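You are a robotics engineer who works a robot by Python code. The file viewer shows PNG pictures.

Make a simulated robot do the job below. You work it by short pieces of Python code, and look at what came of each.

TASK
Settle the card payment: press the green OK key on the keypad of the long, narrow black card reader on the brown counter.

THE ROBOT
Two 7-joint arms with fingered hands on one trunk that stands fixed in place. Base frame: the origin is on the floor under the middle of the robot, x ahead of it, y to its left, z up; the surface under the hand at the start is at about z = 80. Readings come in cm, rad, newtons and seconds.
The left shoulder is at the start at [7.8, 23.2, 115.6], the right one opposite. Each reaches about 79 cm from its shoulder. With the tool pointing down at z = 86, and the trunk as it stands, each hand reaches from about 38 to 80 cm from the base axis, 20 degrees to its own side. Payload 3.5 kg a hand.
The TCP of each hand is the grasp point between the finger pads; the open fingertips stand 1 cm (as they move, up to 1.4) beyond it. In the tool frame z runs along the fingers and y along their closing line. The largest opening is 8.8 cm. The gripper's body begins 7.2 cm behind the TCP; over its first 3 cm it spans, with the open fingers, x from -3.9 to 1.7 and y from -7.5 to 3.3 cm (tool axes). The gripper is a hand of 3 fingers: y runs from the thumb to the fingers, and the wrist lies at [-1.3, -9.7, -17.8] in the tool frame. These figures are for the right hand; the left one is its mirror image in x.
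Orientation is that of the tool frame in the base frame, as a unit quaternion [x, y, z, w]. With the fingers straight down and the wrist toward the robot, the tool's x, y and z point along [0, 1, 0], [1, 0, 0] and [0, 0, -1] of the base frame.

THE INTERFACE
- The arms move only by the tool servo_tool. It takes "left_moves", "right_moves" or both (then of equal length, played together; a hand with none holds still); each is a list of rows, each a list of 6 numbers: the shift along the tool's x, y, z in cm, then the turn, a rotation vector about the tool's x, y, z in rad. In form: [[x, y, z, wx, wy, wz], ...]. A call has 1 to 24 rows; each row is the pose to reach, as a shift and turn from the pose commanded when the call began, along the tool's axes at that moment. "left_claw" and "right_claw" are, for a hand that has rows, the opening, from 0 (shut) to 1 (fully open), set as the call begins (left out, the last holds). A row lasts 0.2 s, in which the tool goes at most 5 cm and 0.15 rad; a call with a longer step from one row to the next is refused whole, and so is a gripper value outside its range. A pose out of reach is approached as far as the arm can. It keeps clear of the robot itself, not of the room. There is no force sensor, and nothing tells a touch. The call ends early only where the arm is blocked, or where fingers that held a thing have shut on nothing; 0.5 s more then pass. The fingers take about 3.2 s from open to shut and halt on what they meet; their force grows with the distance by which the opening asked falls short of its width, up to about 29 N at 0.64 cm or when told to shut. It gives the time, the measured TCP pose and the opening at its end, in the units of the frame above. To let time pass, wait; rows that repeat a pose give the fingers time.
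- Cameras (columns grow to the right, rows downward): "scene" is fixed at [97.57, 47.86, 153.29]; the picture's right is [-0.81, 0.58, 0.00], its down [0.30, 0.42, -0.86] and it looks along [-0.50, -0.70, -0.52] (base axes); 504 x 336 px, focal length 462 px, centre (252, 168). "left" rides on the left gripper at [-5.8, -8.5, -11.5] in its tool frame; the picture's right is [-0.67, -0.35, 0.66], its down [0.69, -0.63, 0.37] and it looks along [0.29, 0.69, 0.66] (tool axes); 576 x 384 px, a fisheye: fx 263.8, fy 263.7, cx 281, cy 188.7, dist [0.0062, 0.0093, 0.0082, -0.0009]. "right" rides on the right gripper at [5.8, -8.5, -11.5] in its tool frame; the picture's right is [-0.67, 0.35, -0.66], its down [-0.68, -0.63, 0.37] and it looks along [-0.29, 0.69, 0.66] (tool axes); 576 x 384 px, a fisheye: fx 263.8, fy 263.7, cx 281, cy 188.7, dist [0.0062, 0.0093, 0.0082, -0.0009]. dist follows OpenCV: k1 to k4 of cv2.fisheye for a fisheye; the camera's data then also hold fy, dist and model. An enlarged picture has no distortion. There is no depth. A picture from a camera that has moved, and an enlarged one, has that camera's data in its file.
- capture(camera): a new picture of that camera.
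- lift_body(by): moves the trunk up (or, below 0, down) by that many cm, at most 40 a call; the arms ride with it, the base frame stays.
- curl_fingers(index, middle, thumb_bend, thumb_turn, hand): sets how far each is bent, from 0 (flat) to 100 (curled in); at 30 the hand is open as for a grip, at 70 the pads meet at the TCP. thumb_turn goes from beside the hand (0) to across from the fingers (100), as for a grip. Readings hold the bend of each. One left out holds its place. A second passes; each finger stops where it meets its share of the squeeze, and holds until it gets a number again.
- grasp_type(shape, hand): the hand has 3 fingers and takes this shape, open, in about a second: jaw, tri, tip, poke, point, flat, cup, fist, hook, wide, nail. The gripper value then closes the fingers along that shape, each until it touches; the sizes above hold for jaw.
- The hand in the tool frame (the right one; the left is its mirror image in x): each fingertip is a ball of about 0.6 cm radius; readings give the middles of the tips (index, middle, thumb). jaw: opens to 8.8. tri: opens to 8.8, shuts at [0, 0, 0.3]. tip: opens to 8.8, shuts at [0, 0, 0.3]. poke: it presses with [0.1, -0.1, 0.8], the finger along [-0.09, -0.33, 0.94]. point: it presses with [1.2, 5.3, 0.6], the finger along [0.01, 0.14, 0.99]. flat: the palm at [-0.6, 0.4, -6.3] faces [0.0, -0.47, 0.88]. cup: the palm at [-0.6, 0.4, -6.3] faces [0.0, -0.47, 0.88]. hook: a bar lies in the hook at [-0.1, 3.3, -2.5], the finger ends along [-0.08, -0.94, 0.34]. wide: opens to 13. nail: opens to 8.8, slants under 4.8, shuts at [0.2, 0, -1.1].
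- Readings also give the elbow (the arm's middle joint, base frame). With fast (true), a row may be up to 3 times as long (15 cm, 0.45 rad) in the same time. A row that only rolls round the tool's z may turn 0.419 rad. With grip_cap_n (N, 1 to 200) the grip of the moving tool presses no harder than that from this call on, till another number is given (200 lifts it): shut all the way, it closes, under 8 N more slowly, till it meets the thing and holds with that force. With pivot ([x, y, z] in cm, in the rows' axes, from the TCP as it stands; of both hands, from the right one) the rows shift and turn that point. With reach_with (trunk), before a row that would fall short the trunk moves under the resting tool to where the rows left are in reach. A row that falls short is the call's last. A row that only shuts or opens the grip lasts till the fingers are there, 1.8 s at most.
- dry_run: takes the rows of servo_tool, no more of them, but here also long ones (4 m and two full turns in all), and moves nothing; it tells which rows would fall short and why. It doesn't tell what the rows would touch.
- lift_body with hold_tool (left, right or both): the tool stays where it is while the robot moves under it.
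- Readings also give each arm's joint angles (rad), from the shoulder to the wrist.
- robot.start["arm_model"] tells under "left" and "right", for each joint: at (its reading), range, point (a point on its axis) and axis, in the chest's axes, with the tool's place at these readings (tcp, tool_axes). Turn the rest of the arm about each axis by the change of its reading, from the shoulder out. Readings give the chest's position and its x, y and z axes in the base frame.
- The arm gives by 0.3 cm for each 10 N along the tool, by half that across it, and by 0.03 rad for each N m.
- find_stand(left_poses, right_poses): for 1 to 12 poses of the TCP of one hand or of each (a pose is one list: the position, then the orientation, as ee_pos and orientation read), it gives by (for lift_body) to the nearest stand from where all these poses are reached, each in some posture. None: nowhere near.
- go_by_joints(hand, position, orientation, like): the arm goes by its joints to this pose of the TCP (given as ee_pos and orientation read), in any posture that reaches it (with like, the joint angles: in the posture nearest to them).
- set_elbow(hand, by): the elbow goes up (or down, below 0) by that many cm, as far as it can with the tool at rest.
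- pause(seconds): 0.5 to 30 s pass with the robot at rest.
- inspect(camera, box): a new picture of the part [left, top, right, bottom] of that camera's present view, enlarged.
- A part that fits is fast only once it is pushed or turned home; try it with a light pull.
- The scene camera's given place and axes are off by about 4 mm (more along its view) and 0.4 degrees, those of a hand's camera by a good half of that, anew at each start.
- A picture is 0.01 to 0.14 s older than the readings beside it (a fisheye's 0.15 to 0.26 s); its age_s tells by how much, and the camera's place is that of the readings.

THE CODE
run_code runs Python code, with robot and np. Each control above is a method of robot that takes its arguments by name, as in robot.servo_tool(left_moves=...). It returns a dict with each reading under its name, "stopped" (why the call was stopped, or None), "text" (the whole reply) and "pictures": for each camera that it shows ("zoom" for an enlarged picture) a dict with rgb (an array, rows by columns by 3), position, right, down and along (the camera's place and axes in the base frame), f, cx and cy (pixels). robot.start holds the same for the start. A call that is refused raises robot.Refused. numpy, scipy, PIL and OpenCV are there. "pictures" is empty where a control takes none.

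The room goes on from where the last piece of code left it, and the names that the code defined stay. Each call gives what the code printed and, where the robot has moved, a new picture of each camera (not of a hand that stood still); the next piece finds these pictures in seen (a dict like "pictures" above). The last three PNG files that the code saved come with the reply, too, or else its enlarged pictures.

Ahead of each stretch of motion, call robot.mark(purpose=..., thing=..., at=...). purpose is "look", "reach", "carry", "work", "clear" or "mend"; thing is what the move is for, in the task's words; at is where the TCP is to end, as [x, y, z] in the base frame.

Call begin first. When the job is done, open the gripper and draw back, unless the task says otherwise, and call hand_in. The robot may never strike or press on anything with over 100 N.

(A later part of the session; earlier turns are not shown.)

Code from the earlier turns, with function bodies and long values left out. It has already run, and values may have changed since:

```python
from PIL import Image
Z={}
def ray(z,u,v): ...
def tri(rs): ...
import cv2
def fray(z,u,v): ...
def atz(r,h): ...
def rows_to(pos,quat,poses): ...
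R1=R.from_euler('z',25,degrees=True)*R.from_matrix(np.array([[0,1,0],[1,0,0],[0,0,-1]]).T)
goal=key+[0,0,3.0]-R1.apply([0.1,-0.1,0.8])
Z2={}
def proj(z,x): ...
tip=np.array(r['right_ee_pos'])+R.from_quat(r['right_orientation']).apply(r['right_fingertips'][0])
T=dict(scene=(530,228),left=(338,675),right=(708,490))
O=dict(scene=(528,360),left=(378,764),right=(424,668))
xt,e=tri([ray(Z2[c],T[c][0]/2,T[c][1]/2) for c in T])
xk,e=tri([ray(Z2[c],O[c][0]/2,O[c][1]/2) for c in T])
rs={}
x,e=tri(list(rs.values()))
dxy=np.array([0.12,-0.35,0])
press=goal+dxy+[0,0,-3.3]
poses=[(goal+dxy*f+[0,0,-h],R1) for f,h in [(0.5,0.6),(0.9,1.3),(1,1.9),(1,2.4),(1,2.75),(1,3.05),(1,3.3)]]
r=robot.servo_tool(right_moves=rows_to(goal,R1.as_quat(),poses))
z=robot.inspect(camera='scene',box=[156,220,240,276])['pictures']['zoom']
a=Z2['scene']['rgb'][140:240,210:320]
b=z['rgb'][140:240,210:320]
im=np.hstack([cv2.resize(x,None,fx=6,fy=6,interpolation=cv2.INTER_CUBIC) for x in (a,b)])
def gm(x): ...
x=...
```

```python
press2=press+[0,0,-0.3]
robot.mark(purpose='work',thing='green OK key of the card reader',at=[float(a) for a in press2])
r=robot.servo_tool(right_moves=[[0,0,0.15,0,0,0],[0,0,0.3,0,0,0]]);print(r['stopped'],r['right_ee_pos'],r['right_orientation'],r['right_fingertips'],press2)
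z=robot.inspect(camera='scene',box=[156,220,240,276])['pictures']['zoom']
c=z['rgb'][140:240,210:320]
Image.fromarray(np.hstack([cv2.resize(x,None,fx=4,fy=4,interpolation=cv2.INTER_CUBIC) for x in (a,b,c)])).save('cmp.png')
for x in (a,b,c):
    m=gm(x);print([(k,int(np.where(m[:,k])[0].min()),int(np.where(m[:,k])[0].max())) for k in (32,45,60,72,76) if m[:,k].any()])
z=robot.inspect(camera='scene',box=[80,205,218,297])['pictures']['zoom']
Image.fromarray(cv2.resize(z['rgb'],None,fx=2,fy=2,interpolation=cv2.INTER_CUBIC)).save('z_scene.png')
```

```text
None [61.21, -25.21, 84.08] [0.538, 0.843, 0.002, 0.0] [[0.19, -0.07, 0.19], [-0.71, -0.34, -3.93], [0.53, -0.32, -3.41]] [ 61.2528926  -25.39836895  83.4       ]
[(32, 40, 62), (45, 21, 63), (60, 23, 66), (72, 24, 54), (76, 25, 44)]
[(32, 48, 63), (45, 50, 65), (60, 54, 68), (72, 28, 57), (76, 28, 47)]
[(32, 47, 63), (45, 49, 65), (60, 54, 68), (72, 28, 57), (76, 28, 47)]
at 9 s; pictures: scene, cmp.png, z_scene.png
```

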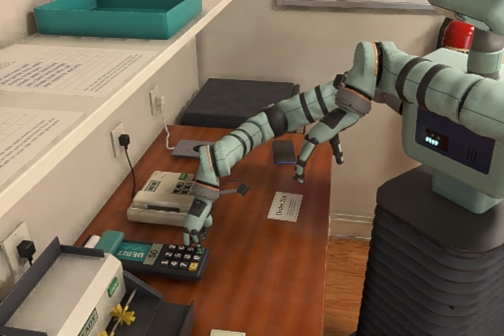

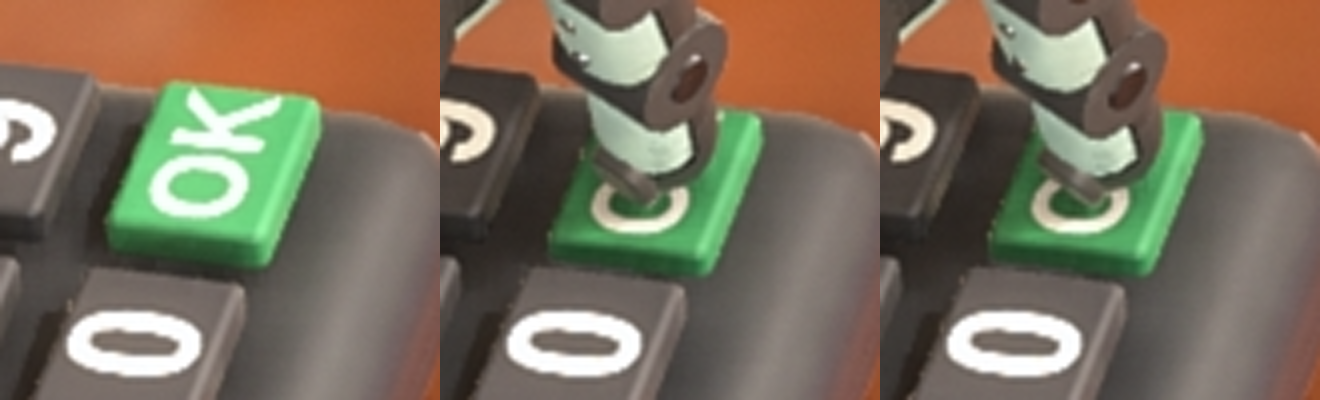

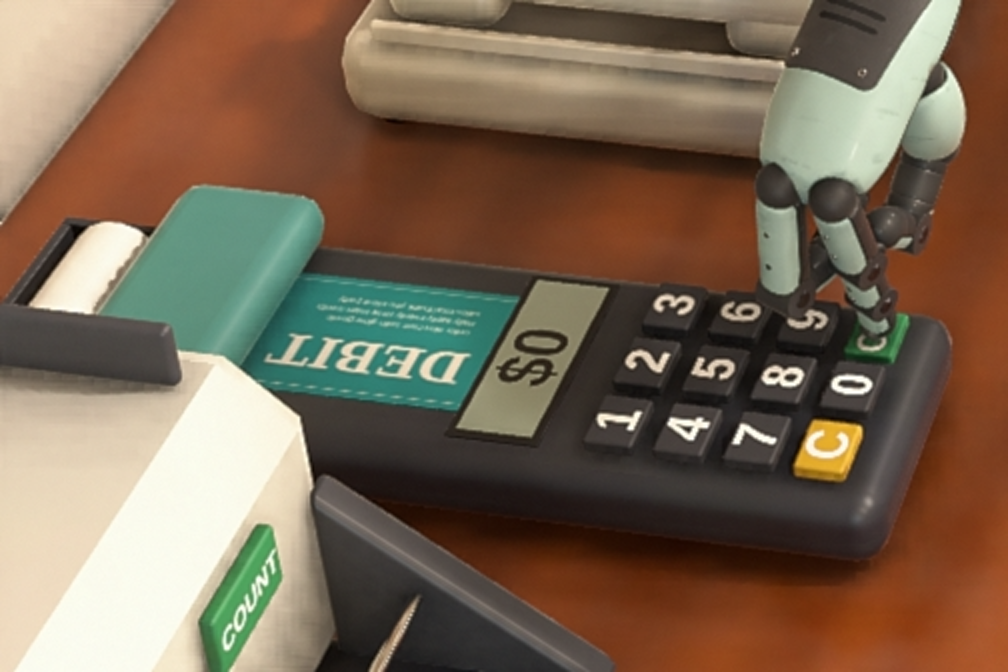

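```python
end=press2+[-8,-2,15]
robot.mark(purpose='clear',thing='green OK key of the card reader',at=[float(v) for v in end])
offs=[[0,0,1],[0,0,2.8],[-0.6,-0.15,5.2],[-2,-0.5,8],[-4,-1,10.7],[-6,-1.5,13],[-7.4,-1.85,14.4],[-8,-2,15]]
r=robot.servo_tool(right_moves=rows_to(press2,R1.as_quat(),[(press2+o,R1) for o in offs]));print(r['stopped'],r['right_ee_pos'])
r=robot.grasp_type(shape='jaw',hand='right');print(r['right_finger_gap'])
z=robot.inspect(camera='scene',box=[80,205,218,297])['pictures']['zoom']
Image.fromarray(cv2.resize(z['rgb'],None,fx=2,fy=2,interpolation=cv2.INTER_CUBIC)).save('z_scene.png')
```

```text
None [53.15, -27.52, 98.64]
7.88
at 12 s; pictures: scene, right, z_scene.png
```

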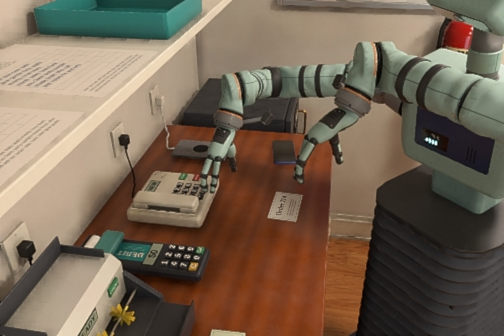

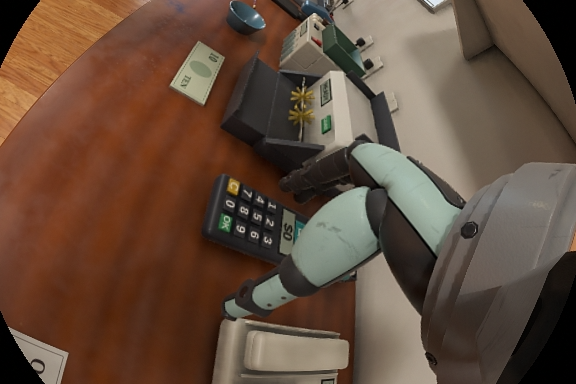

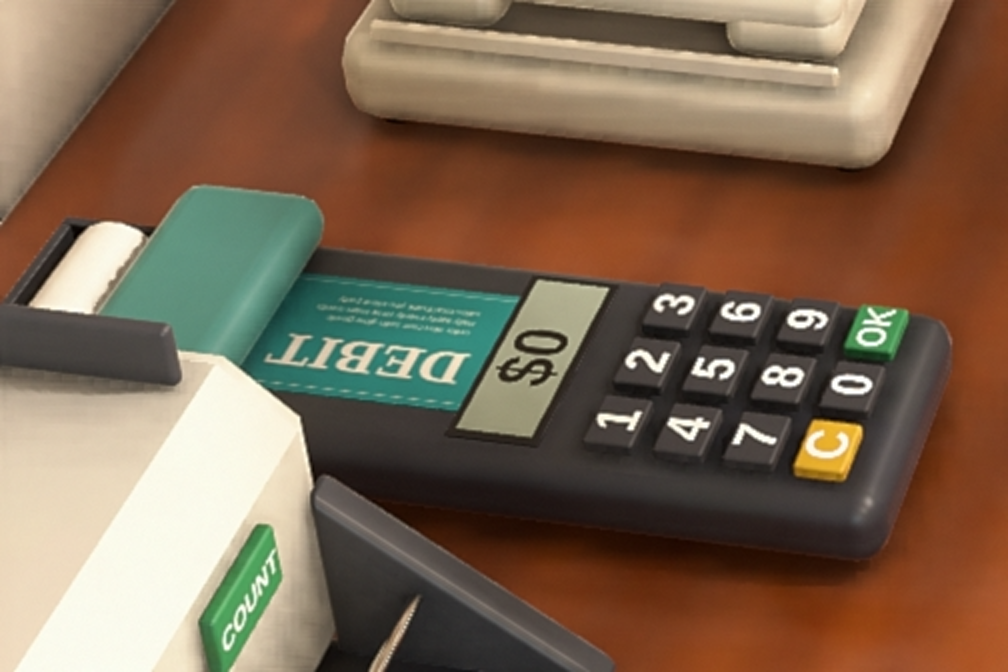

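Request:
hand_in()

```text
Handed in.
```

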